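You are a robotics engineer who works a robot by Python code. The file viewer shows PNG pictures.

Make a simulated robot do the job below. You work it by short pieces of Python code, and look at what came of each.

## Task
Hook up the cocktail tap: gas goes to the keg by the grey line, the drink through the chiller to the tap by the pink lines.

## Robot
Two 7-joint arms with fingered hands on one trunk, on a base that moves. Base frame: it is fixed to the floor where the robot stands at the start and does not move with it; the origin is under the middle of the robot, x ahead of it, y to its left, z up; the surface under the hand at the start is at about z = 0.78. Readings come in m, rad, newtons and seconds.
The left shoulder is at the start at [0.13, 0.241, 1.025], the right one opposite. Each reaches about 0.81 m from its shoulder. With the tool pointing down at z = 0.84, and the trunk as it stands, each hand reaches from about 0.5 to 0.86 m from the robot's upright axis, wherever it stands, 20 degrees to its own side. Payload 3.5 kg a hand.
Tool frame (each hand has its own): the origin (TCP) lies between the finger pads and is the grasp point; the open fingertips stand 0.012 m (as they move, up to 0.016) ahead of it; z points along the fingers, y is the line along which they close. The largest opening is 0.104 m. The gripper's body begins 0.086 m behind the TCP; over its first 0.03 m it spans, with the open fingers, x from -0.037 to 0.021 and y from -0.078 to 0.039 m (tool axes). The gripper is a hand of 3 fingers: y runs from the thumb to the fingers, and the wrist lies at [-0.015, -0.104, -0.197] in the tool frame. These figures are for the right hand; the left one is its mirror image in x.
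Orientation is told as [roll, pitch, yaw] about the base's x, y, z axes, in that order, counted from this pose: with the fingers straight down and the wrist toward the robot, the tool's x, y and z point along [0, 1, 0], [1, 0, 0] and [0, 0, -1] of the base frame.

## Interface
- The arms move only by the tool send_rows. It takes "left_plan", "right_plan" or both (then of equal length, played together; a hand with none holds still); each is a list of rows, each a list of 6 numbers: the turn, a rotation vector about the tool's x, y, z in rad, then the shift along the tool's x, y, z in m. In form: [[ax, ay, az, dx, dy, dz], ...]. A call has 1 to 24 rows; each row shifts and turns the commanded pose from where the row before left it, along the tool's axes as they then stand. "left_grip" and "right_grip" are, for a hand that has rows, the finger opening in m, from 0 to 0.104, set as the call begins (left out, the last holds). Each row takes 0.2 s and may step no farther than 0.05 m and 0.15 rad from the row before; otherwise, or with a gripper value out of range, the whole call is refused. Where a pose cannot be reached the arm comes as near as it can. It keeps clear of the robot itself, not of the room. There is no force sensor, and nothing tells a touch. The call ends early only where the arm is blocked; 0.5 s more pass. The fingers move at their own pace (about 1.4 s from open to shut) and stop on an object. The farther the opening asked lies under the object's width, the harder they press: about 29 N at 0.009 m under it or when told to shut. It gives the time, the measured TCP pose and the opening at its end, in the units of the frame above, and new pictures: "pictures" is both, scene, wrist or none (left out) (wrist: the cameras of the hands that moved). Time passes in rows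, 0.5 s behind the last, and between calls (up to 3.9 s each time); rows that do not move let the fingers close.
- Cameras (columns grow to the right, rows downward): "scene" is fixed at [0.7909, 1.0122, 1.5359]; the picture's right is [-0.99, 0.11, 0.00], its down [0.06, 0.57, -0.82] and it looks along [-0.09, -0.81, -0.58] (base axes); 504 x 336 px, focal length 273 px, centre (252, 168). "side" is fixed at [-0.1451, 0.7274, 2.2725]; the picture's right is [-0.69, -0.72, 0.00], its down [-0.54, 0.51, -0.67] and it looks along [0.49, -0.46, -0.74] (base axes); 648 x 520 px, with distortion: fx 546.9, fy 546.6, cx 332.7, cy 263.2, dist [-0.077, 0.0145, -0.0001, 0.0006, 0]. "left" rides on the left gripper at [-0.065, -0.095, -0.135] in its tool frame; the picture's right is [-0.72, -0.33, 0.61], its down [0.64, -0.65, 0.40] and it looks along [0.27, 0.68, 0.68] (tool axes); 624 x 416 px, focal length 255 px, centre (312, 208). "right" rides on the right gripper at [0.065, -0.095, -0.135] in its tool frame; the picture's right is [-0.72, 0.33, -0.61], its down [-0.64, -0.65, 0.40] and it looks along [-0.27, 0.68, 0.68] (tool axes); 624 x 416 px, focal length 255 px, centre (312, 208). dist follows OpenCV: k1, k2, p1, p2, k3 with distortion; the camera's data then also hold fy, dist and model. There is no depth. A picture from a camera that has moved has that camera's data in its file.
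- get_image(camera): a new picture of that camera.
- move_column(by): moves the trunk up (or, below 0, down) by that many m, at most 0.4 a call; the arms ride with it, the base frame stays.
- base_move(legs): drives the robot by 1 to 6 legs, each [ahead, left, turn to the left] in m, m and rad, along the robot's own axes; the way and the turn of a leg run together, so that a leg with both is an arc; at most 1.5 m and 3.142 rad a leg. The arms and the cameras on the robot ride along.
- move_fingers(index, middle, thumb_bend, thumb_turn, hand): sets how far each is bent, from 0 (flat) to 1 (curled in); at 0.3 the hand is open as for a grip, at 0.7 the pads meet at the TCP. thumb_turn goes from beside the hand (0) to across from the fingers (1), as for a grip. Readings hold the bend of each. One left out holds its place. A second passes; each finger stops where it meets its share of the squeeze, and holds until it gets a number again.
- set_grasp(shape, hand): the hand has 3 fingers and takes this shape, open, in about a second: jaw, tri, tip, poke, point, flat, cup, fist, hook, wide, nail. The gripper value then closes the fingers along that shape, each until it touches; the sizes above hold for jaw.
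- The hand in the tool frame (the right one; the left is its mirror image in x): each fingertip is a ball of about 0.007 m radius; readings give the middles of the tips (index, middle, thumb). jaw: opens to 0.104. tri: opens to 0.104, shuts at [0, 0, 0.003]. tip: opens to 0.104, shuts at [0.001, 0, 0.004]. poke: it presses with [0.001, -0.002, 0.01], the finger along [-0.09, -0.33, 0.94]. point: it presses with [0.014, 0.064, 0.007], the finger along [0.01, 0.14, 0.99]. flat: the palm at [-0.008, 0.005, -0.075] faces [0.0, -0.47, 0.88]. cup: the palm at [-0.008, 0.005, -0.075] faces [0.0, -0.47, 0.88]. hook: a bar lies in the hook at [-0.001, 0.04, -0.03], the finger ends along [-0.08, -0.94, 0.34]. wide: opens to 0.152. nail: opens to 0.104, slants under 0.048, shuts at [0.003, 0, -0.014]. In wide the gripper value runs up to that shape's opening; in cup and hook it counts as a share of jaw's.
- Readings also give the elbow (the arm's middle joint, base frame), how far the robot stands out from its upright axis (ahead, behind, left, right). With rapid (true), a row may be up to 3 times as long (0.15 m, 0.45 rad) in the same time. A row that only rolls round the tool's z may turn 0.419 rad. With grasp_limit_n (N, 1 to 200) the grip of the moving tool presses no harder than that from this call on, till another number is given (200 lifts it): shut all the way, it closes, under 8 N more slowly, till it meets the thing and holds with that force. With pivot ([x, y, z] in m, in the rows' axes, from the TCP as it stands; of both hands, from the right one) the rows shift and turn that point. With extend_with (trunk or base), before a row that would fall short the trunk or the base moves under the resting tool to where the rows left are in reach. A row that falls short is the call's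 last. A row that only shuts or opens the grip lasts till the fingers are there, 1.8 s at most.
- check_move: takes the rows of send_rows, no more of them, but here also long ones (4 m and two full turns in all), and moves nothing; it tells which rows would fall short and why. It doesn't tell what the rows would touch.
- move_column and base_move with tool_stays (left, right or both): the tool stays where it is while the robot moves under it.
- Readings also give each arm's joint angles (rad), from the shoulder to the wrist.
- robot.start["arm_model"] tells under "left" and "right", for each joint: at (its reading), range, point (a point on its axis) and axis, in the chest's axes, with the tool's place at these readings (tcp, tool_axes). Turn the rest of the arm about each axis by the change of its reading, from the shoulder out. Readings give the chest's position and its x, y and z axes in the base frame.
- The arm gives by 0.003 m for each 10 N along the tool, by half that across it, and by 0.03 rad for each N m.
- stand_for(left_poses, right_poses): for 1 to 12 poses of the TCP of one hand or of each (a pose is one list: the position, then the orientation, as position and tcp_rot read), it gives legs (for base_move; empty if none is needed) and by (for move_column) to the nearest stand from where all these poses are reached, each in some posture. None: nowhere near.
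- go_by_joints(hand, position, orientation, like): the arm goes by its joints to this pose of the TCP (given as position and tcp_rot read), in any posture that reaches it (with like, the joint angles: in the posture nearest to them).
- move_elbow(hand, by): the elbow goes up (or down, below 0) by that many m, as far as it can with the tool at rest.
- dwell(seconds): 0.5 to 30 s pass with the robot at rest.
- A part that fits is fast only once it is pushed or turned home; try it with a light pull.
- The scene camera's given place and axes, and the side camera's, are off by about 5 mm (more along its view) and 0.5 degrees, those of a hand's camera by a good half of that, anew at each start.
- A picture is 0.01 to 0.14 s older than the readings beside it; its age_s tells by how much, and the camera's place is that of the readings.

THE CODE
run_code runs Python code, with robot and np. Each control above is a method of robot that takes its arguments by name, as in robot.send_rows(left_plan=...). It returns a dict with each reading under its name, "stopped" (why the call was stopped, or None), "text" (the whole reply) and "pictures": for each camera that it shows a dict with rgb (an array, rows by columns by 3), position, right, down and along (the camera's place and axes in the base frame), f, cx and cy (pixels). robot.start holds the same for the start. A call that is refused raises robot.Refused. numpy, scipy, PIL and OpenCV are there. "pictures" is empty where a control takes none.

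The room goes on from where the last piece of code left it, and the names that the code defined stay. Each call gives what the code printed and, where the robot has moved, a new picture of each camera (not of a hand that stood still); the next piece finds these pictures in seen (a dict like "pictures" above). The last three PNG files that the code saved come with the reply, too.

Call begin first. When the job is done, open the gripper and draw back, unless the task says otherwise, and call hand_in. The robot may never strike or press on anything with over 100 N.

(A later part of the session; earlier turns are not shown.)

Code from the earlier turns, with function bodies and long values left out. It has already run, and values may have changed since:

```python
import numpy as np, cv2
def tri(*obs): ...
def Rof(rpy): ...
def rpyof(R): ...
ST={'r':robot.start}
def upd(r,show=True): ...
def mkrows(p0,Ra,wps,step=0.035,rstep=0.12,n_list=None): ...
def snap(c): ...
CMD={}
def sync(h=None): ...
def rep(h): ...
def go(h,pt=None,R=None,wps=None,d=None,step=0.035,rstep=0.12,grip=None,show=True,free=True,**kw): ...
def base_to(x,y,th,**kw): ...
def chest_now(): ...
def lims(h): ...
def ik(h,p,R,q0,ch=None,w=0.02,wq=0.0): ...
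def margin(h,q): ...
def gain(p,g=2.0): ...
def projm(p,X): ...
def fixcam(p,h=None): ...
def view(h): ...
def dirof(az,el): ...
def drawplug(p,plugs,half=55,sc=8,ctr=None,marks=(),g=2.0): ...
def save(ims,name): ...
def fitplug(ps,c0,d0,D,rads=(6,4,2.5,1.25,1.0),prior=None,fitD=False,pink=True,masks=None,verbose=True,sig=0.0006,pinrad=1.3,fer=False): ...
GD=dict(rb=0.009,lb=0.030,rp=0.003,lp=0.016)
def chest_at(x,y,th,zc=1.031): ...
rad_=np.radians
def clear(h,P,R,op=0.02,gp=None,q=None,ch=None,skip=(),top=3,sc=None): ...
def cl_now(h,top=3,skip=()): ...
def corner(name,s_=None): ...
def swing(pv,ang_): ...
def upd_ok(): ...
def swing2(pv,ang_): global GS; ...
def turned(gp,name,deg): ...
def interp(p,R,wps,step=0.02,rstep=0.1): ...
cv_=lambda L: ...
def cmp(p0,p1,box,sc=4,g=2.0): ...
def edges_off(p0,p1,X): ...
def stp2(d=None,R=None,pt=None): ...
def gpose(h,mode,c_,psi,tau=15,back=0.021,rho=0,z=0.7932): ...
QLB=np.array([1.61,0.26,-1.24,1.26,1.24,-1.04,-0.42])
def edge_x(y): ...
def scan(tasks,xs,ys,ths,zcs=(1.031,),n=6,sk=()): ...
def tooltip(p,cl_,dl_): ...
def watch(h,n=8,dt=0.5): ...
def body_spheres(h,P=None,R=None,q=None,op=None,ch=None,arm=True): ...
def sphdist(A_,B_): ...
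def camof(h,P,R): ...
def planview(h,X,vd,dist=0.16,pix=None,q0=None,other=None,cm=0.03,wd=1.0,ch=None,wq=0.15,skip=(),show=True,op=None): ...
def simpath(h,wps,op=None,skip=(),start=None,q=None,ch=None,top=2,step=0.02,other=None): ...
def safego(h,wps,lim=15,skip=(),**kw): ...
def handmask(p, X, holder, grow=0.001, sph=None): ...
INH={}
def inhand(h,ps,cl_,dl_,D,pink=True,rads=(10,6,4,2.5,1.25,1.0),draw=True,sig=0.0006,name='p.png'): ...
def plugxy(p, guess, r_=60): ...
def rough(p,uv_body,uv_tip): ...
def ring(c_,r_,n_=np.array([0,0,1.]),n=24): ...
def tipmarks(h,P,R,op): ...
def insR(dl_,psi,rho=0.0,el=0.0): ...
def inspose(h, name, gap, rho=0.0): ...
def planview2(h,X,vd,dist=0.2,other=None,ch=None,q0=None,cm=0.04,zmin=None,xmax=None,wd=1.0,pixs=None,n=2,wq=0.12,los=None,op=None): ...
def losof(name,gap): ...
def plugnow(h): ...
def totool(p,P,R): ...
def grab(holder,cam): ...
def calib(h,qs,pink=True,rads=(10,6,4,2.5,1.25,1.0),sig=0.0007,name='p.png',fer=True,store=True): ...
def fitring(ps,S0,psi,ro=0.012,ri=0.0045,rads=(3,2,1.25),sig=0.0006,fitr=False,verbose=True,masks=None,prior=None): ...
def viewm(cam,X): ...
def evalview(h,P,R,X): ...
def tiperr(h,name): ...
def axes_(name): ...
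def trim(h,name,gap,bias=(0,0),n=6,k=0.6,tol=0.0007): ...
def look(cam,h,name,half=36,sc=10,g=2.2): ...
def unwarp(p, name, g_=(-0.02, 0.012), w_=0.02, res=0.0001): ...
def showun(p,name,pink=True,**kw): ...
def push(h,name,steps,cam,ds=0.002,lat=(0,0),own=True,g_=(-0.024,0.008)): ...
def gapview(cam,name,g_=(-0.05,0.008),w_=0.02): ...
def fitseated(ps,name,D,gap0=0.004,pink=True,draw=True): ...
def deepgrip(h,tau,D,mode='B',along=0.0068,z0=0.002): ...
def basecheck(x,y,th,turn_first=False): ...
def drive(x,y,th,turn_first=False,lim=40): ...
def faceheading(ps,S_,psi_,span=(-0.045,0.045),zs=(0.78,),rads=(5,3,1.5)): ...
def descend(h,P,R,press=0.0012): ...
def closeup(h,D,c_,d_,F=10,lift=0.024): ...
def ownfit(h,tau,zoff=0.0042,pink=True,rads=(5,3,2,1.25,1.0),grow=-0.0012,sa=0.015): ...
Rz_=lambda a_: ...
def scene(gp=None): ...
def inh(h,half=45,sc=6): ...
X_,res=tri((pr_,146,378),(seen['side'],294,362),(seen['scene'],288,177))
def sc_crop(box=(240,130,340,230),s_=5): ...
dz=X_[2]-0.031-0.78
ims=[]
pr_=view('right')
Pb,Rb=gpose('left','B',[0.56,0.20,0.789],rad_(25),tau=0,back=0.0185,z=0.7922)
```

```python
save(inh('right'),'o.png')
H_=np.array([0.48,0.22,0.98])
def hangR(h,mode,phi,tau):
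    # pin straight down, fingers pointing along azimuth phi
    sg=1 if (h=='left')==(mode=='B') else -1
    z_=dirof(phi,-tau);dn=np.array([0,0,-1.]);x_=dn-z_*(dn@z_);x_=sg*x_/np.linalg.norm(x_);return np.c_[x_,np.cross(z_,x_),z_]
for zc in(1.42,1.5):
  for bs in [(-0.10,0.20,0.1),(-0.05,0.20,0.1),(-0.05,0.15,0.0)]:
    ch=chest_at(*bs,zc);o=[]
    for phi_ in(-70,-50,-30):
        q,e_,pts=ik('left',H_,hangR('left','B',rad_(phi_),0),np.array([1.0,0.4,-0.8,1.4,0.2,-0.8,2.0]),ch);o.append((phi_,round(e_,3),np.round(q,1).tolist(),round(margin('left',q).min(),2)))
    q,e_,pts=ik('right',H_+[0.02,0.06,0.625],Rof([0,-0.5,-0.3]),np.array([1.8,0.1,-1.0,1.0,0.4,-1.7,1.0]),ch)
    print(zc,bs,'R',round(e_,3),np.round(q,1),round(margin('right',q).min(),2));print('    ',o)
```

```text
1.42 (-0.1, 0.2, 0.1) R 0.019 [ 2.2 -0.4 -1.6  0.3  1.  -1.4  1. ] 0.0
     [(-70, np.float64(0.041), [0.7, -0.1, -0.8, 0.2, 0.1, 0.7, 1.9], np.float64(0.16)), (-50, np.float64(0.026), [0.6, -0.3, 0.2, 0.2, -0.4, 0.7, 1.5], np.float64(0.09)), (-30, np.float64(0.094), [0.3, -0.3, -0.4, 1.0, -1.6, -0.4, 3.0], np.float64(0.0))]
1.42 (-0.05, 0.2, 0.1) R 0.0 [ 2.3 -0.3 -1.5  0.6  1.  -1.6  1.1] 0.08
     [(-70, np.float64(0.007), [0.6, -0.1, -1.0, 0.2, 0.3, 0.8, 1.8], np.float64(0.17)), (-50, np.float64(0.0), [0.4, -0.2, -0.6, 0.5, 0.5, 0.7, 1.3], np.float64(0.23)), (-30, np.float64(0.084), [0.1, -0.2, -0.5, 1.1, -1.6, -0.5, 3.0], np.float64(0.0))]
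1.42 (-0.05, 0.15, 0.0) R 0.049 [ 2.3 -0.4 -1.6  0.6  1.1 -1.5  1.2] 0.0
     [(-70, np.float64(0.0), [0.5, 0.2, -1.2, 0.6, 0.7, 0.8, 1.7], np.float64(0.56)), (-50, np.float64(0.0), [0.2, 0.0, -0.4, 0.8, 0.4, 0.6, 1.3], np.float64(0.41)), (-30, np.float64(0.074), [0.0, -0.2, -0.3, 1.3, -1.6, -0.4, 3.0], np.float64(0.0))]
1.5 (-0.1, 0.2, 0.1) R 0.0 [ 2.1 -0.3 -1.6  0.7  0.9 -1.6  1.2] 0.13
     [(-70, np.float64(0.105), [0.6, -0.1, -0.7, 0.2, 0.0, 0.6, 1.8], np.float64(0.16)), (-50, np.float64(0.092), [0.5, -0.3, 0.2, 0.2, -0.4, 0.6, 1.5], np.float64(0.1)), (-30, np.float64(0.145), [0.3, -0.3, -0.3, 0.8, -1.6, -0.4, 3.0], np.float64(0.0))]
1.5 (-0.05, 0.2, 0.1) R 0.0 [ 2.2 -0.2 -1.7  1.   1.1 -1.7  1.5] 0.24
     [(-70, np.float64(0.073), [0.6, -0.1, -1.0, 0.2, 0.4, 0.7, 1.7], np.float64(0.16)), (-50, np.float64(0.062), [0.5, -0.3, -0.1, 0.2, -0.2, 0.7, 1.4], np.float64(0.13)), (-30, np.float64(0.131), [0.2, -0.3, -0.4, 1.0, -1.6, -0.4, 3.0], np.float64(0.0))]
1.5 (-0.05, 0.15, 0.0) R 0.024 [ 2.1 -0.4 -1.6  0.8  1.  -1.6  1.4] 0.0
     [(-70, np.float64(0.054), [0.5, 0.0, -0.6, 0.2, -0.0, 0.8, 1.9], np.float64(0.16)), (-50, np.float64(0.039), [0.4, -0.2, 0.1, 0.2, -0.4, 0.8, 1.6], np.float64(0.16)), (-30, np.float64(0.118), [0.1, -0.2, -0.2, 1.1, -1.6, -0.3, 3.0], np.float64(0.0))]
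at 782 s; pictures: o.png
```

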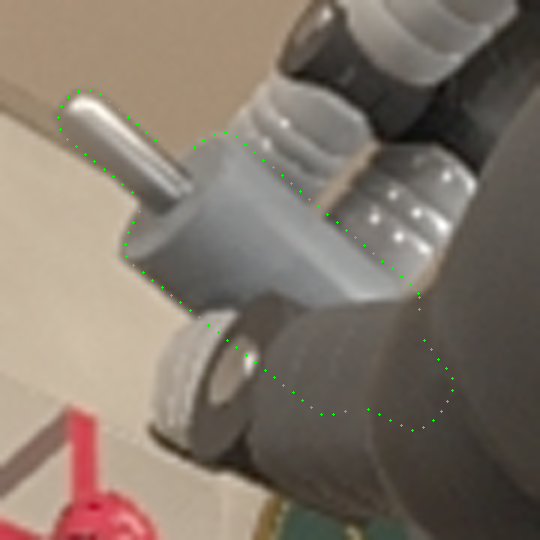

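```python
for zc in(1.27,1.35):
  for bs in [(-0.16,0.11,0.25),(-0.12,0.15,0.1),(-0.08,0.20,0.0)]:
    ch=chest_at(*bs,zc);o=[]
    for phi_ in(-70,-50,-30):
        q,e_,pts=ik('left',H_,hangR('left','B',rad_(phi_),0),np.array([0.6,0.3,-0.6,1.0,0.4,0.6,1.4]),ch);o.append((phi_,round(float(e_),3),np.round(q,1).tolist(),round(float(margin('left',q).min()),2)))
    for pit in(-1.2,):
        q,e_,pts=ik('right',H_+[0.02,0.06,0.625],Rof([0,pit,0.2]),np.array([1.8,0.1,-1.0,1.0,0.4,-1.2,1.0]),ch)
        print(zc,bs,'R',round(e_,3),np.round(q,1),round(margin('right',q).min(),2))
    print('    ',o)
```

```text
1.27 (-0.16, 0.11, 0.25) R 0.0 [ 2.2 -0.1 -1.3  0.7  0.2 -0.9  1.1] 0.28
     [(-70, 0.0, [1.1, 0.1, -1.5, 0.6, 0.6, 0.5, 2.1], 0.49), (-50, 0.0, [0.8, 0.1, -1.0, 1.0, 1.5, 0.3, 0.7], 0.49), (-30, 0.0, [0.7, -0.0, -1.0, 1.0, 1.9, 0.7, 0.3], 0.36)]
1.27 (-0.12, 0.15, 0.1) R 0.0 [ 2.2 -0.1 -1.3  0.9  0.3 -1.   1.1] 0.29
     [(-70, 0.0, [0.8, 0.4, -1.1, 1.2, 1.0, 0.3, 1.4], 0.81), (-50, 0.0, [0.3, -0.1, -0.3, 1.4, 0.1, -0.0, 1.4], 0.3), (-30, 0.0, [0.5, 0.1, -0.9, 1.3, 1.9, 0.9, 0.0], 0.48)]
1.27 (-0.08, 0.2, 0.0) R 0.0 [ 2.2 -0.  -1.2  1.2  0.4 -1.1  1.1] 0.39
     [(-70, 0.0, [0.4, 0.3, -0.6, 1.5, 1.0, 0.0, 1.0], 0.7), (-50, 0.0, [0.4, 0.3, -0.8, 1.6, 2.0, 0.6, -0.0], 0.67), (-30, 0.0, [0.4, 0.1, -0.9, 1.5, 1.9, 1.0, -0.0], 0.48)]
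1.35 (-0.16, 0.11, 0.25) R 0.0 [ 2.  -0.  -1.3  1.   0.1 -1.   1.2] 0.39
     [(-70, 0.053, [0.9, -0.1, -1.3, 0.2, 0.3, 0.6, 2.1], 0.16), (-50, 0.022, [0.8, -0.2, -1.0, 0.2, 0.7, 0.6, 1.6], 0.17), (-30, 0.02, [0.8, -0.3, -0.5, 0.2, 0.8, 0.7, 1.0], 0.06)]
1.35 (-0.12, 0.15, 0.1) R 0.0 [ 2.  -0.  -1.3  1.1  0.1 -1.1  1.3] 0.38
     [(-70, 0.0, [0.8, 0.1, -1.3, 0.5, 0.7, 0.6, 1.9], 0.49), (-50, 0.0, [0.6, 0.1, -1.0, 0.9, 1.3, 0.5, 0.9], 0.51), (-30, 0.0, [0.6, -0.1, -1.0, 0.8, 1.7, 0.9, 0.5], 0.35)]
1.35 (-0.08, 0.2, 0.0) R 0.0 [ 2.   0.1 -1.3  1.4  0.2 -1.2  1.3] 0.46
     [(-70, 0.0, [0.6, 0.3, -1.1, 1.0, 0.9, 0.4, 1.4], 0.71), (-50, 0.0, [0.4, 0.2, -0.9, 1.1, 1.5, 0.6, 0.6], 0.57), (-30, 0.0, [0.4, 0.0, -1.0, 1.0, 1.7, 1.0, 0.4], 0.4)]
at 782 s; pictures: none, as the robot has not moved
```

```python
drive(-0.11,0.18,0.08,turn_first=False)
ims=[]
Rh_=Rof([0,-1.2,0.2])
for P_,R_ in (([0.47,0.27,1.30],Rof([0,-0.8,-0.1])),([0.49,0.29,1.43],Rh_),([0.50,0.28,1.60],Rh_)):
    if not safego('right',[(np.array(P_),R_)],step=0.012,rstep=0.06): break
    ims.append(sc_crop((230,60,370,240),3))
upd(robot.dwell(seconds=2),False);ims.append(sc_crop((230,60,370,240),3))
save(ims,'p.png')
```

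```text
base path [(246, 'gift'), (315, 'glasses'), (348, 'glass2')]
t 783.7 stopped None base [-0.112, 0.1784, 0.079] trunk [-0.365, 0.389]
  left [0.4422, 0.4933, 1.2815] [-0.005, -0.297, -0.222] open 0.0284 elb [0.1476, 0.6111, 1.2066] q [1.302, 0.63, -0.342, 1.696, 0.927, -1.669, 0.213]
  right [0.489, 0.1776, 1.1583] [0.001, -0.447, -0.473] open 0.0105 elb [0.2582, -0.0266, 1.2839] q [1.7, 0.073, -1.559, 1.436, 0.543, -1.885, 1.716]
 seg 0 ikerr 0.0000 margin 0.13 q [ 1.95 -0.   -1.59  1.55  0.42 -1.72  1.6 ] [(262.8, 'gift', 'thumb'), (362.6, 'glass2', 'index'), (375.7, 'glasses', 'thumb')] other 87
right at [0.4665 0.2717 1.2982] [0.004, -0.802, -0.101] meas-cmd mm [-3.5  1.7 -1.8] rot [ 0.003 -0.002  0.002] open 0.0106 bend [0.67, 0.66, 0.66, 1.0] elb [0.2458, -0.0028, 1.3494] q [1.909, -0.005, -1.567, 1.552, 0.382, -1.735, 1.588] t 788.1
 seg 0 ikerr 0.0000 margin 0.32 q [ 2.02  0.13 -1.58  1.58  0.09 -1.33  1.6 ] [(424.4, 'gift', 'thumb'), (456.4, 'glasses', 'thumb'), (490.5, 'wall', 'middle')] other 86
right at [0.4912 0.292  1.4299] [-0.006, -1.197, 0.206] meas-cmd mm [ 1.2  2.  -0.1] rot [-0.003  0.002  0.   ] open 0.0106 bend [0.67, 0.66, 0.66, 1.0] elb [0.2401, -0.0453, 1.3786] q [2.039, 0.129, -1.564, 1.566, 0.113, -1.319, 1.58] t 791.8
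 seg 0 ikerr 0.0001 margin 0.42 q [ 2.28  0.01 -1.38  1.08  0.42 -1.05  1.23] [(477.7, 'gift', 'elbow'), (479.9, 'wall', 'middle')] other 103
right at [0.4995 0.2798 1.5998] [-0.006, -1.197, 0.204] meas-cmd mm [-0.5 -0.2 -0.2] rot [-0.003  0.003 -0.002] open 0.0107 bend [0.66, 0.66, 0.66, 1.0] elb [0.1955, -0.0098, 1.4428] q [2.285, 0.01, -1.4, 1.066, 0.435, -1.037, 1.232] t 796.4
at 799 s; pictures: scene, right, left, side, p.png
```

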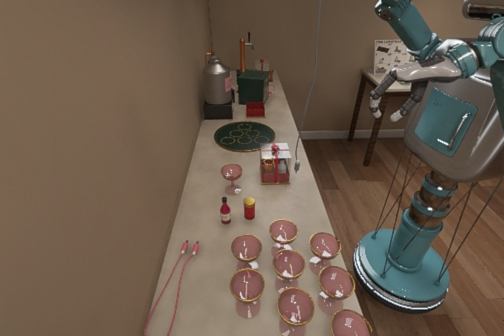

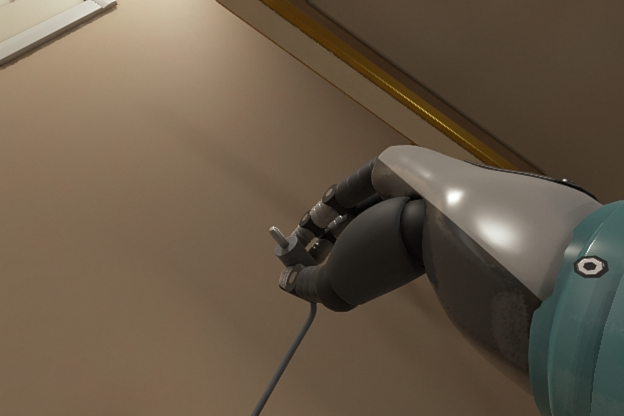

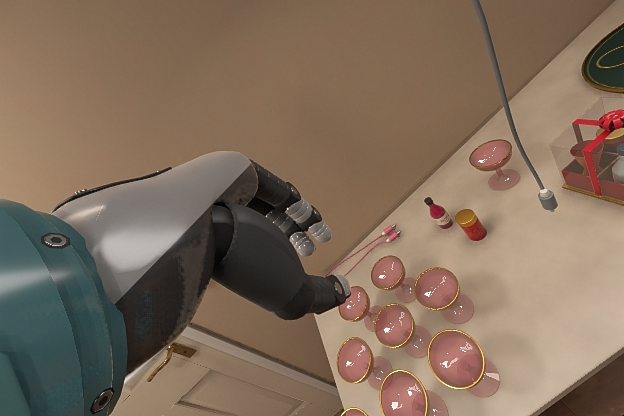

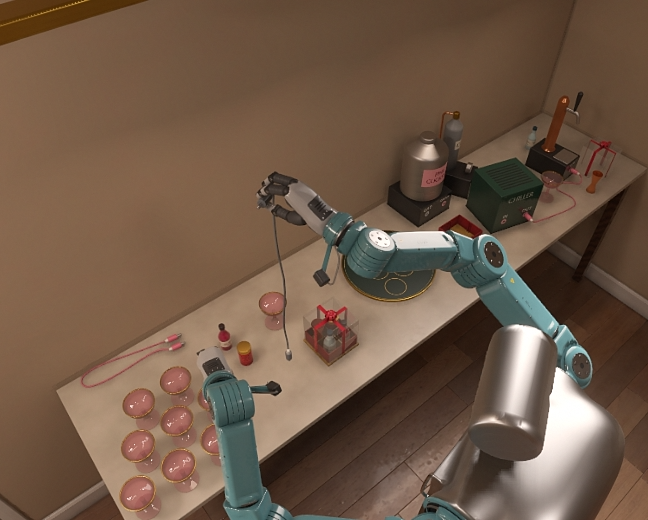

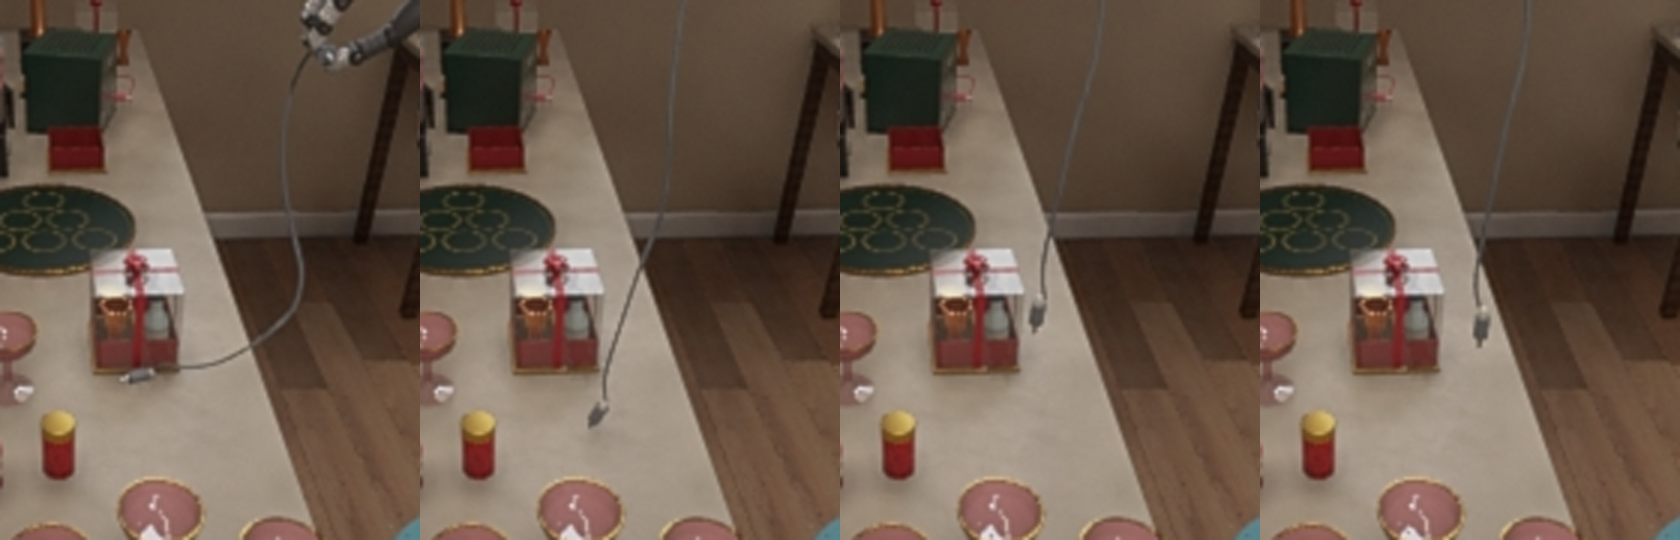

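```python
import inspect
upd(robot.dwell(seconds=4),False)
pS=snap('side');pC=snap('scene');pL=view('left');pR=view('right')
from PIL import Image
Image.fromarray(pS['rgb']).resize((1296,1040),Image.LANCZOS).save('a.png')
Image.fromarray(pC['rgb']).resize((1008,672),Image.LANCZOS).save('b.png')
Image.fromarray(pL['rgb']).resize((1248,832),Image.LANCZOS).save('c.png')
```

```text
at 808 s; pictures: scene, side, a.png, b.png, c.png
```

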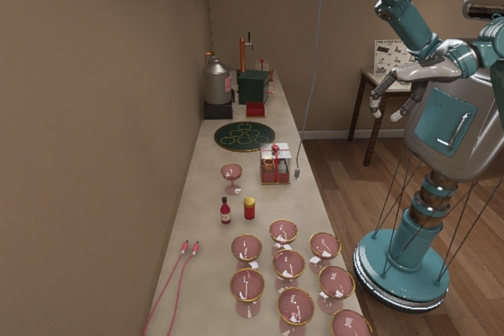

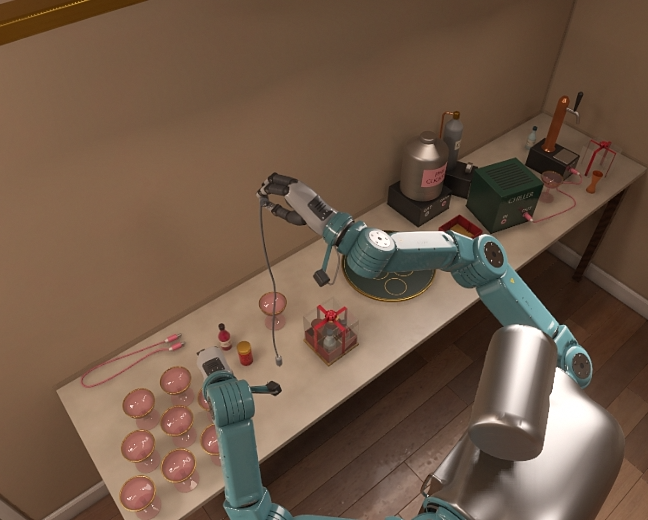

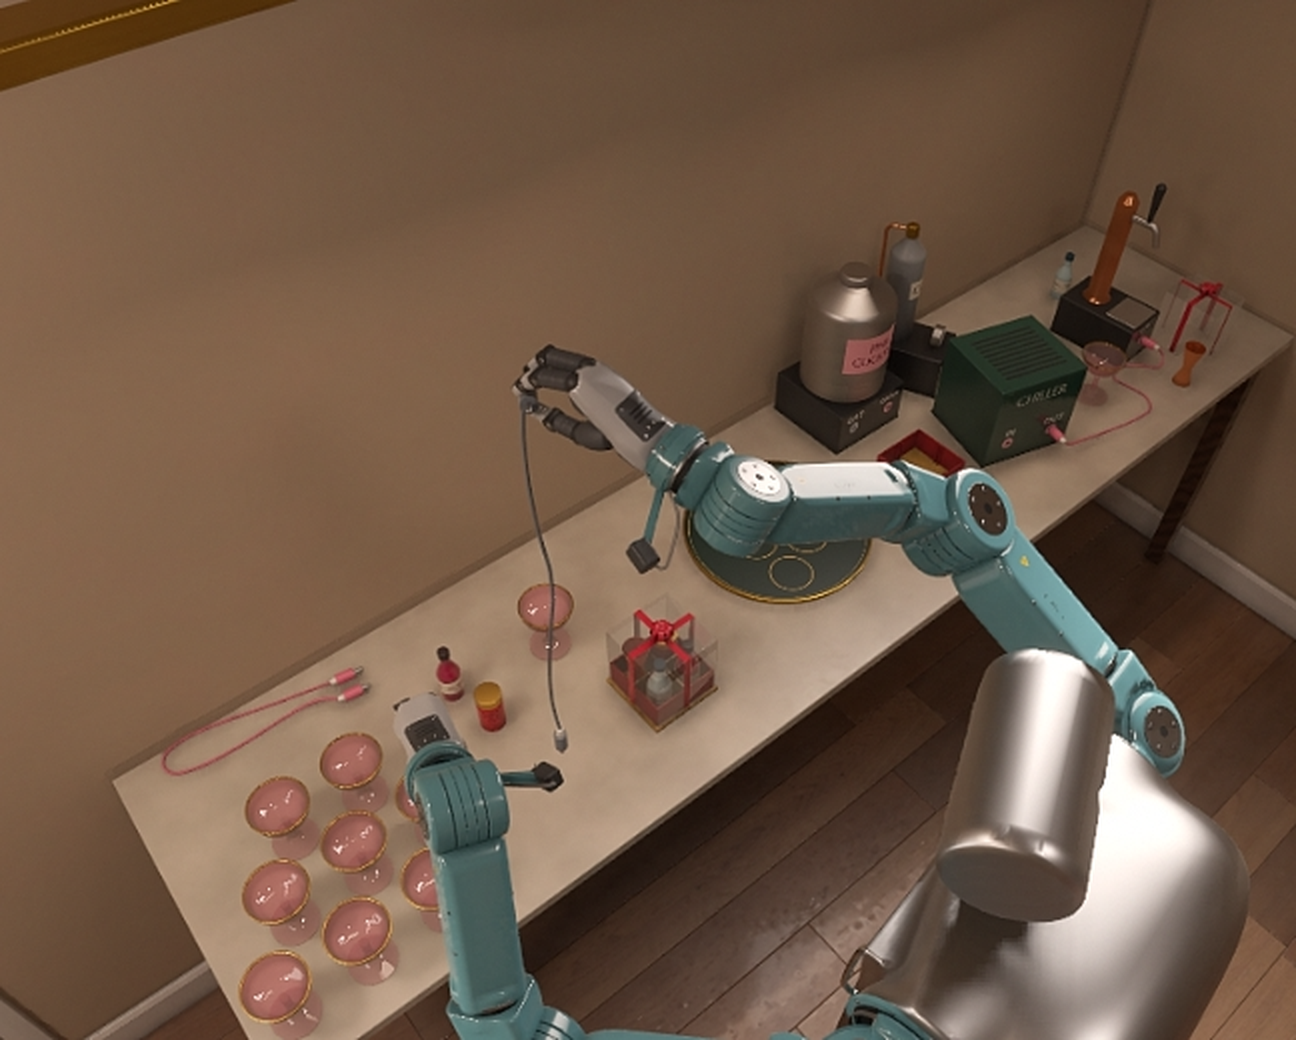

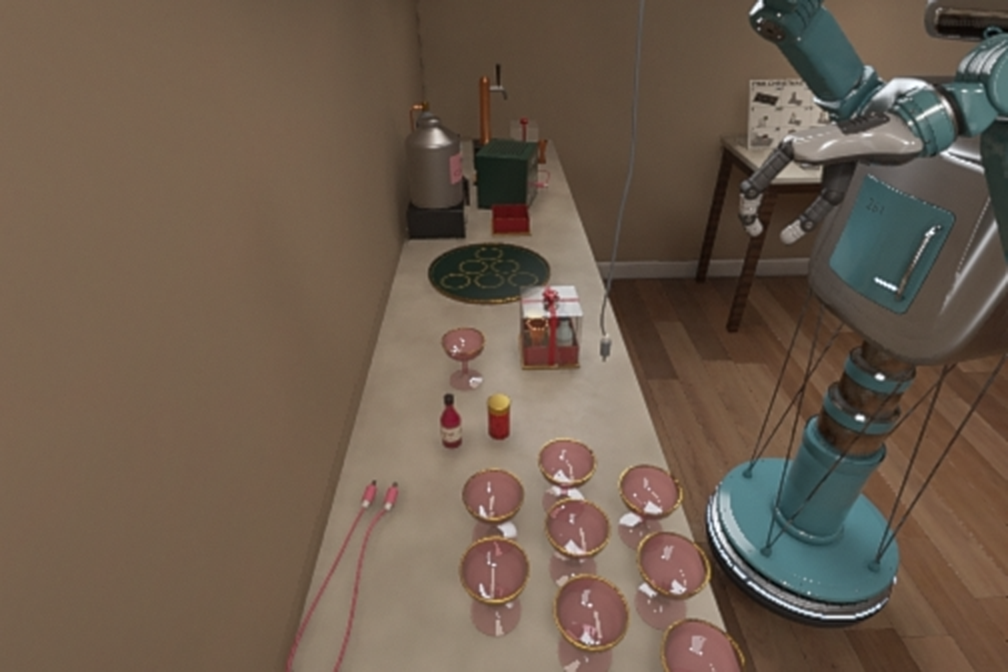

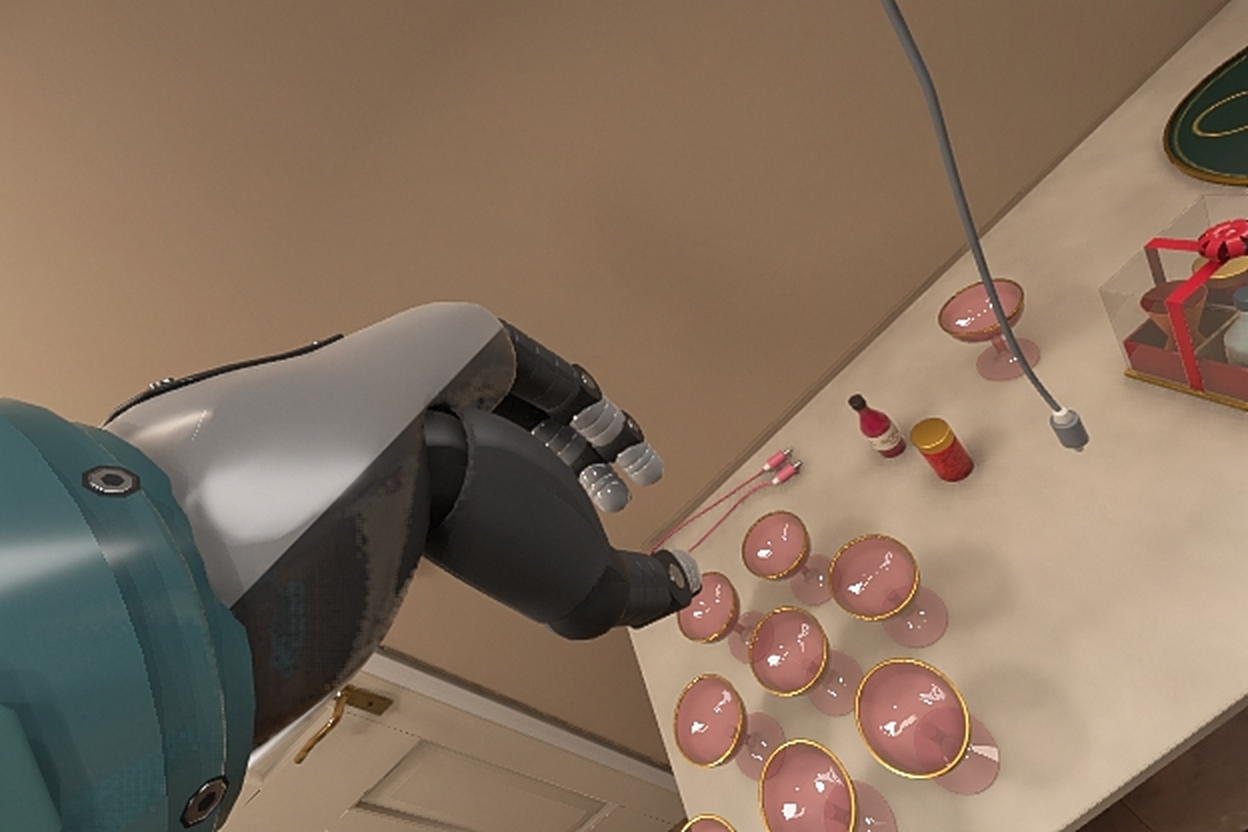

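```python
ims=[];ts=[]
for k in range(8):
    r=robot.get_image(camera='left');p=r['pictures']['left'];ts.append(r.get('time'))
    ims.append(cv2.resize(p['rgb'][160:260,490:590],None,fx=3,fy=3,interpolation=cv2.INTER_CUBIC))
print(ts, [k for k in r.keys()])
Image.fromarray(np.vstack([np.hstack(ims[:4]),np.hstack(ims[4:])])).save('a.png')
print(tri((pL,534,214),(pS,280.5,369.5),(pC,302.5,173)))
```

```text
[None, None, None, None, None, None, None, None] ['stopped', 'text', 'taken', 'pictures']
(array([0.5311, 0.2791, 0.98  ]), [0.012, 0.0132, 0.0021])
at 814 s; pictures: a.png
```

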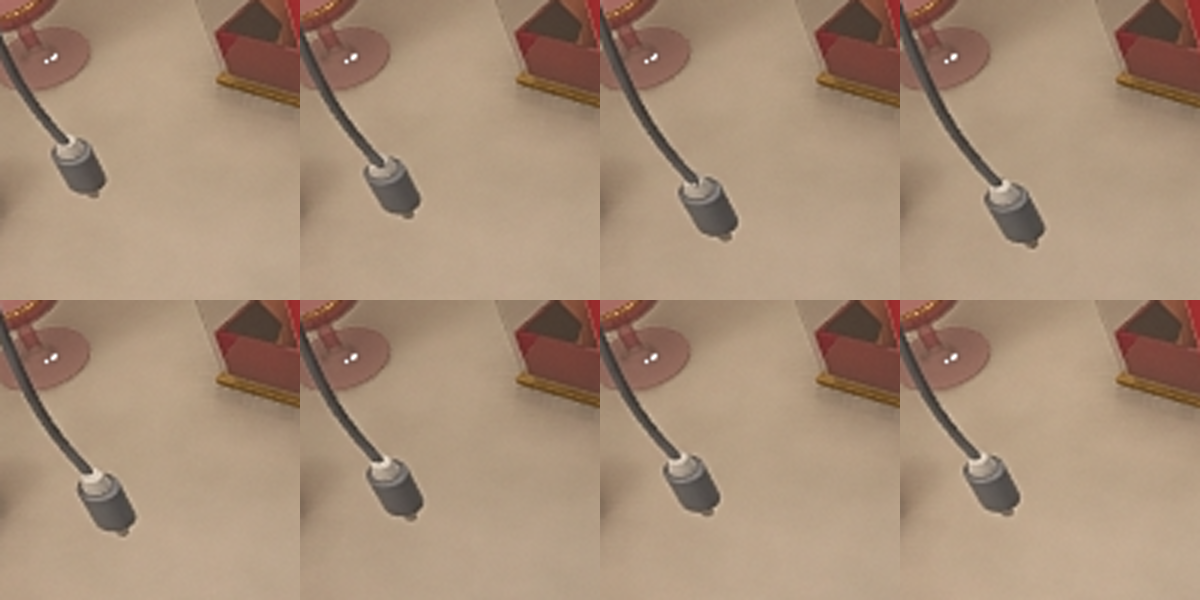

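```python
Xp=np.array([0.527,0.272,0.98])
ch=chest_now();q0=np.array(ST['r']['left_joint angles'])
for phi in(-30,-45,-60,-75,-90):
  for tau in (0,):
    R=hangR('left','B',rad_(phi),rad_(tau))
    for seed in ([0.6,0.3,-0.9,1.3,1.0,0.3,1.2],q0):
        for dz in (0,0.06):
            q,e_,pts=ik('left',Xp+[0,0,dz],R,np.array(seed),ch,w=0.02)
            print(phi,tau,dz,'err %.4f m %.2f'%(e_,margin('left',q).min()),np.round(q,2),clear('left',Xp+[0,0,dz],R,0.05,q=q,ch=ch,top=2))
print(lims('left'))
print(hangR('left','B',rad_(-60),0), rpyof(hangR('left','B',rad_(-60),0)))
```

```text
-30 0 0 err 0.0000 m 0.49 [ 0.58  0.08 -0.86  1.21  1.92  0.79  0.1 ] [(131.7, 'glasses', 'middle'), (150.4, 'gift', 'thumb')]
-30 0 0.06 err 0.0000 m 0.51 [ 0.59  0.11 -0.8   1.42  2.13  0.82 -0.19] [(173.4, 'glasses', 'middle'), (182.5, 'gift', 'thumb')]
-30 0 0 err 0.0003 m 0.33 [ 0.45 -0.07 -0.54  1.21  1.68  0.58  0.02] [(131.7, 'glasses', 'middle'), (150.4, 'gift', 'thumb')]
-30 0 0.06 err 0.0001 m 0.23 [ 0.45 -0.08 -0.51  1.42 -1.15 -0.6   2.77] [(173.4, 'glasses', 'middle'), (182.5, 'gift', 'thumb')]
-45 0 0 err 0.0000 m 0.60 [ 0.58  0.2  -0.81  1.25  1.88  0.45  0.2 ] [(124.4, 'glasses', 'middle'), (152.3, 'table', 'flange')]
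-45 0 0.06 err 0.0000 m 0.57 [ 0.69  0.32 -0.94  1.46  2.29  0.6  -0.07] [(167.8, 'glasses', 'middle'), (186.6, 'gift', 'thumb')]
-45 0 0 err 0.0000 m 0.23 [ 0.39 -0.17 -0.17  1.25  0.49 -0.    0.97] [(124.4, 'glasses', 'middle'), (152.3, 'table', 'flange')]
-45 0 0.06 err 0.0000 m 0.33 [ 0.41 -0.07 -0.31  1.46 -0.42 -0.24  2.01] [(167.8, 'glasses', 'middle'), (186.6, 'gift', 'thumb')]
-60 0 0 err 0.0000 m 0.70 [ 0.68  0.3  -0.87  1.15  1.22  0.2   1.  ] [(118.6, 'glasses', 'middle'), (151.0, 'table', 'flange')]
-60 0 0.06 err 0.0000 m 0.60 [ 0.56  0.2  -0.51  1.37  0.58 -0.14  1.38] [(162.7, 'glasses', 'palm'), (192.1, 'gift', 'thumb')]
-60 0 0 err 0.0000 m 0.70 [ 0.68  0.3  -0.87  1.15  1.22  0.2   1.  ] [(118.6, 'glasses', 'middle'), (151.0, 'table', 'flange')]
-60 0 0.06 err 0.0000 m 0.60 [ 0.56  0.2  -0.51  1.37  0.58 -0.14  1.38] [(162.7, 'glasses', 'palm'), (192.1, 'gift', 'thumb')]
-75 0 0 err 0.0000 m 0.78 [ 1.01  0.38 -1.44  0.9   0.79  0.48  1.9 ] [(99.0, 'glasses', 'flange'), (149.3, 'table', 'wrist')]
-75 0 0.06 err 0.0000 m 0.90 [ 1.08  0.5  -1.41  1.16  0.96  0.31  1.75] [(141.8, 'glasses', 'flange'), (198.5, 'gift', 'thumb')]
-75 0 0 err 0.0000 m 0.44 [ 0.64  0.04 -0.2   0.9   1.89 -0.62 -0.21] [(99.0, 'glasses', 'flange'), (140.6, 'table', 'wrist')]
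-75 0 0.06 err 0.0000 m 0.57 [ 0.65  0.17 -0.37  1.16  1.75 -0.48  0.18] [(137.1, 'glasses', 'wrist'), (198.5, 'gift', 'thumb')]
-90 0 0 err 0.0060 m 0.18 [ 1.1   0.11 -1.38  0.21  0.13  0.97  2.51] [(67.7, 'glasses', 'wrist'), (140.7, 'table', 'wrist')]
-90 0 0.06 err 0.0000 m 0.60 [ 1.25  0.37 -1.7   0.75  0.53  0.72  2.41] [(111.3, 'glasses', 'wrist'), (195.6, 'jar', 'middle')]
-90 0 0 err 0.0059 m 0.18 [ 1.02  0.02 -0.15  0.21  1.98 -1.04 -0.5 ] [(66.3, 'glasses', 'wrist'), (139.9, 'table', 'wrist')]
-90 0 0.06 err 0.0000 m 0.49 [ 0.85  0.08 -0.2   0.75  1.82 -0.93 -0.08] [(105.5, 'glasses', 'wrist'), (195.0, 'table', 'wrist')]
[[-1.1519  2.9671]
 [-0.4014  2.5656]
 [-2.5656  2.5656]
 [ 0.0349  2.5133]
 [-2.8623  2.8623]
 [-2.0071  2.0071]
 [-3.002   3.002 ]]
[[ 0.     0.866  0.5  ]
 [ 0.     0.5   -0.866]
 [-1.     0.     0.   ]] [-1.5708  0.      0.5236]
at 814 s; pictures: none, as the robot has not moved
```

```python
RH=hangR('left','B',rad_(-65),0)
Pso=Xp-0.10*RH[:,2]+[0,0,0.03]
print(Pso)
simpath('left',[(np.array([0.46,0.42,1.18]),RH),(Pso,RH)])
r=robot.check_move(left_plan=mkrows(*CMD['left'],[(np.array([0.46,0.42,1.18]),RH),(Pso,RH)],0.05,0.15)[:24]);print(r['text'][:600])
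```

```text
[0.4847 0.3626 1.01  ]
 seg 0 ikerr 0.0000 margin 0.37 q [ 0.5   0.17  0.19  1.83  1.06 -0.97  0.89] [(268.5, 'glasses', 'palm'), (354.3, 'table', 'forearm')] other 186
 seg 1 ikerr 0.0001 margin 0.43 q [ 0.37  0.03  0.11  1.41  1.4  -0.69  0.21] [(102.4, 'glasses', 'palm'), (186.0, 'table', 'flange')] other 339
every row is in reach
left fingertips at the last pose, as now bent (base frame): [[0.505, 0.367, 1.016], [0.504, 0.369, 0.999], [0.465, 0.351, 1.01]]
at 814 s; pictures: scene, side
```

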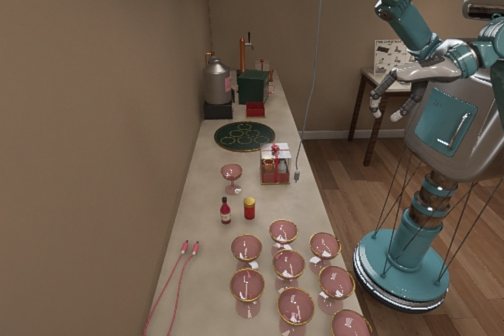

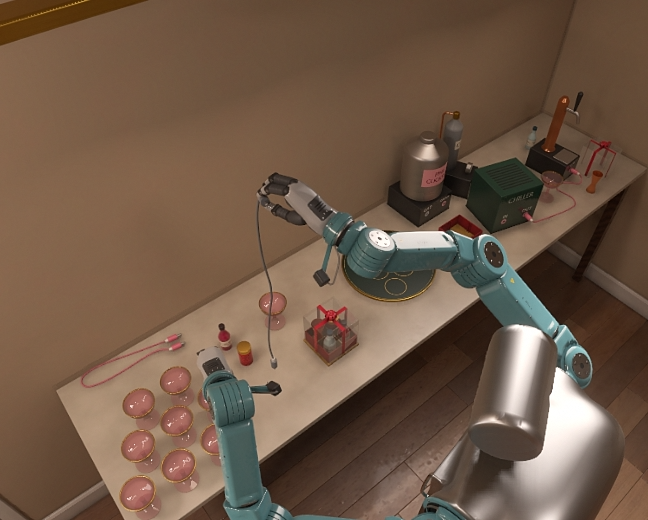

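```python
go('left',wps=[(np.array([0.46,0.42,1.18]),RH),(Pso,RH)],grip=0.07)
upd(robot.dwell(seconds=30),False)
ims=[]
u,v=projm(view('left'),Xp)[0].astype(int);print(u,v)
for k in range(8):
    p=snap('left');ims.append(cv2.resize(p['rgb'][v-50:v+50,u-50:u+50],None,fx=3,fy=3,interpolation=cv2.INTER_CUBIC))
Image.fromarray(np.vstack([np.hstack(ims[:4]),np.hstack(ims[4:])])).save('a.png')
```

```text
left at [0.4827 0.3611 1.0103] [-1.577, 0.0, 0.435] meas-cmd mm [-2.  -1.5  0.3] rot [-0.006 -0.003 -0.001] open 0.0685 bend [0.43, 0.43, 0.45, 0.99] elb [0.0255, 0.4903, 0.9897] q [0.368, 0.201, -0.115, 1.419, 1.595, -0.496, 0.236] t 818.5
357 300
at 849 s; pictures: scene, left, side, a.png
```

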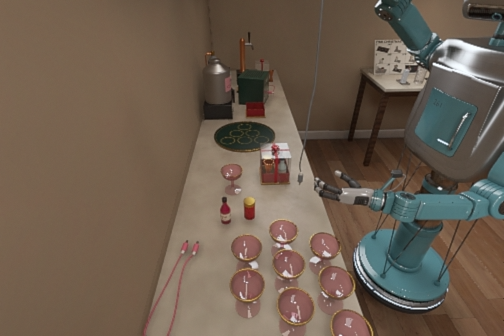

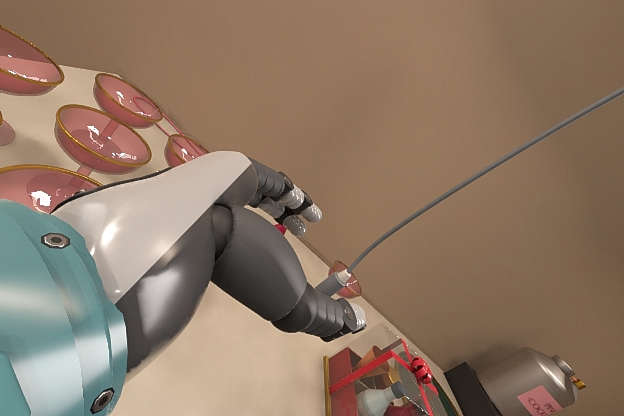

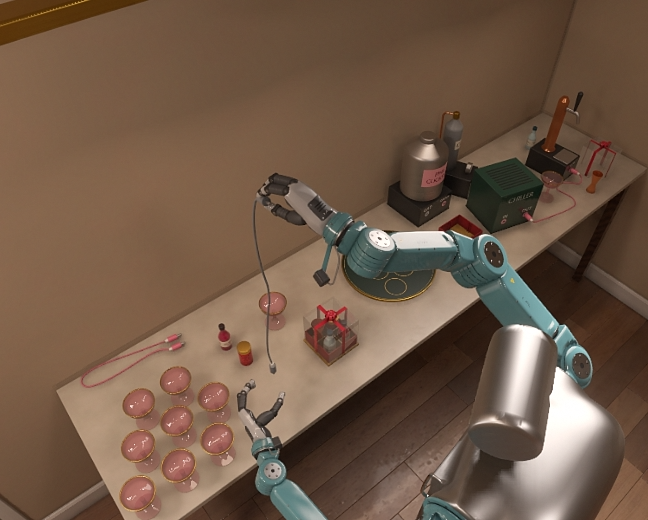

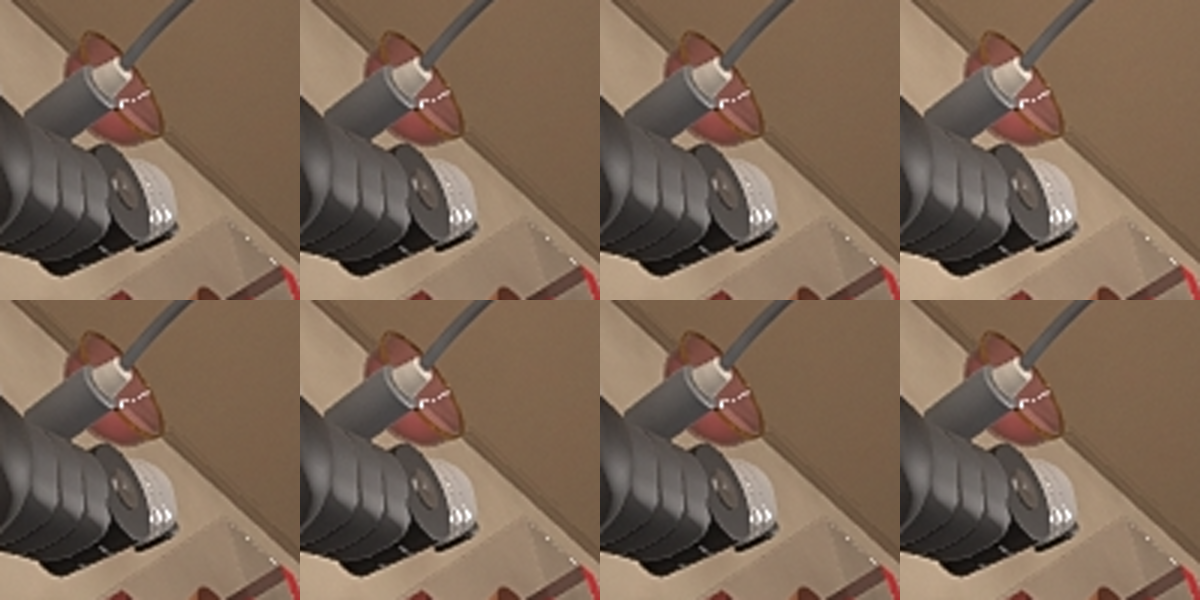

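```python
pL=view('left');pS=snap('side');pC=snap('scene')
X0,e=tri((pL,330,287),(pS,272.5,367.5),(pC,300,177.5));print(X0,e)
ps=[]
for dv in ([0.03,-0.02,-0.10],[0.025,0.02,-0.06],[0.0,-0.01,-0.06]):
    go('left',X0+RH@np.array(dv),RH,show=False);upd(robot.dwell(seconds=0.5),False);ps.append(view('left'))
print(cl_now('left'))
save([drawplug(p_,[(X0,np.array([0,0,-1.]),GD)],half=45,sc=6,g=1.5) for p_ in ps],'a.png')
```

```text
[0.5441 0.2941 0.9677] [0.0039, 0.0037, 0.0041]
   clear [(65.3, 'glasses', 'palm'), (140.4, 'table', 'flange'), (179.8, 'jar', 'middle')]
None
at 853 s; pictures: scene, left, side, a.png
```

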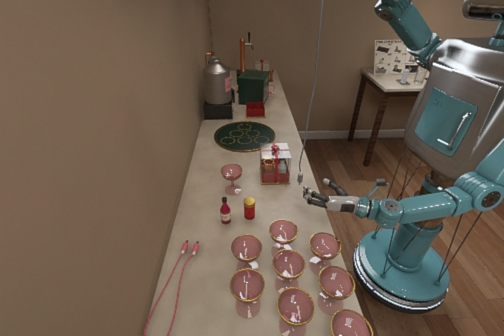

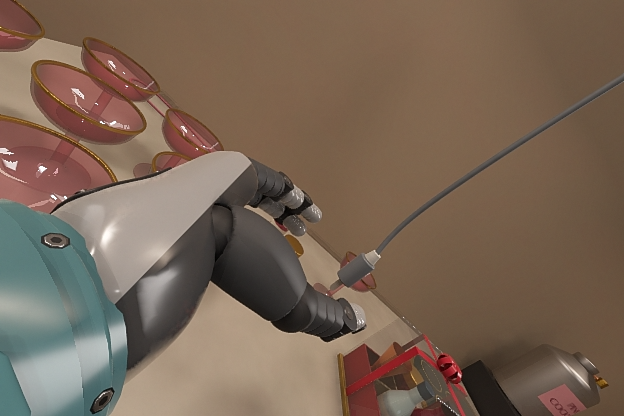

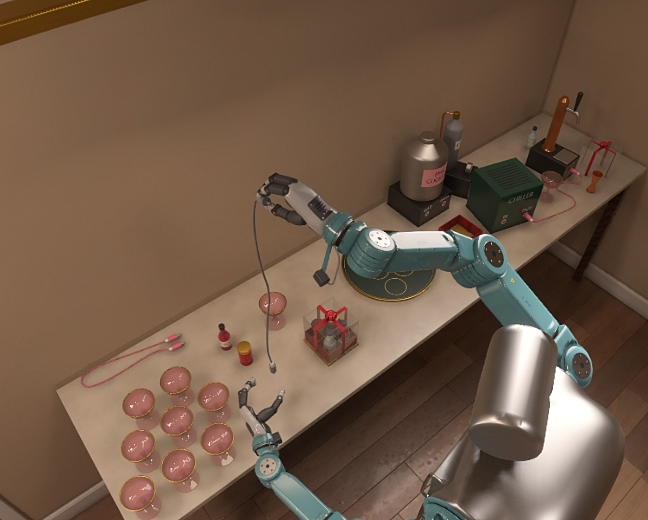

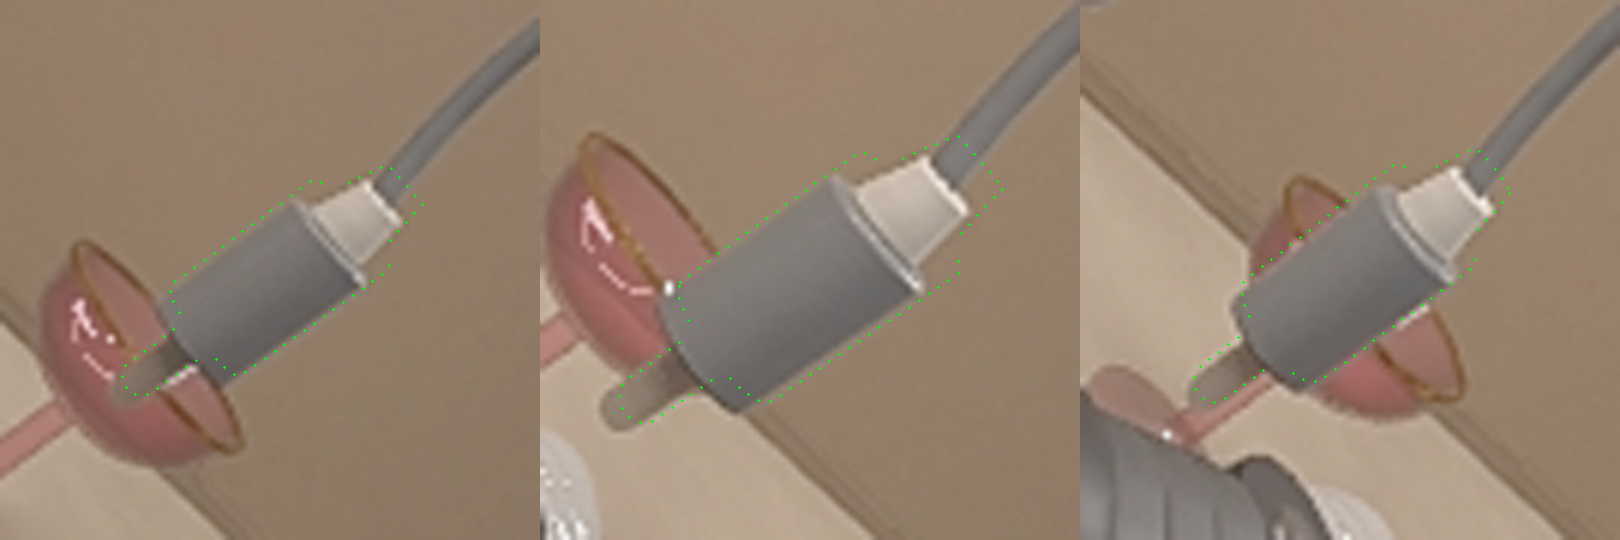

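```python
c,d,_=fitplug(ps,X0-[0,0,0.003],np.array([0,0,-1.]),GD,pink=False,fer=True,prior=lambda c_,d_:np.r_[d_[0]/0.03,d_[1]/0.03])
print(c,d)
deepgrip('left',0,GD,'B',along=0.0040,z0=0.0025);print(INH['left'])
Pg=c-RH@INH['left'][0];print(Pg)
go('left',Pg-0.03*RH[:,2],RH,show=False,grip=0.045);go('left',Pg,RH,step=0.01);upd(robot.dwell(seconds=1),False)
p4=view('left');c2,d2,_=fitplug([ps[1],ps[2],p4],c,d,GD,pink=False,fer=True,prior=lambda c_,d_:np.r_[d_[0]/0.03,d_[1]/0.03])
print('in tool',np.round(p4['R'].T@(c2+fitplug.off[-1]-p4['P'])*1000,1),np.round(p4['R'].T@d2,3))
save([drawplug(p_,[(c2,d2,GD)],half=45,sc=6,g=1.5) for p_ in (ps[1],ps[2],p4)],'a.png')
```

```text
plug c [0.5473 0.2911 0.963 ] az/el deg [-29.8 -88.8] n [(48, 19), (61, 20), (52, 17)] med px 0.20  [[0.0, -0.1, 0.1], [0.1, 0.0, -0.4], [-0.1, 0.0, 0.2]]
[0.5473 0.2911 0.963 ] [ 0.0184 -0.0105 -0.9998]
(array([0.004 , 0.    , 0.0025]), array([1., 0., 0.]), {'rb': 0.009, 'lb': 0.03, 'rp': 0.003, 'lp': 0.016})
[0.5462 0.2934 0.967 ]
left at [0.547  0.2936 0.9667] [-1.569, -0.002, 0.436] meas-cmd mm [ 0.8  0.2 -0.3] rot [ 0.002 -0.001 -0.   ] open 0.0447 bend [0.53, 0.52, 0.53, 1.0] elb [0.1009, 0.4235, 1.0219] q [0.613, -0.042, -0.045, 0.892, 1.817, -0.524, -0.3] t 854.9
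plug c [0.5476 0.291  0.9628] az/el deg [-39.3 -86.3] n [(60, 22), (52, 18), (51, 1)] med px 0.19  [[0.0, -0.1, -0.3], [-0.0, -0.0, 0.1], [-0.0, 0.1, 0.2]]
in tool [ 4.1 -0.1  3.5] [0.998 0.025 0.061]
at 856 s; pictures: scene, left, side, a.png
```

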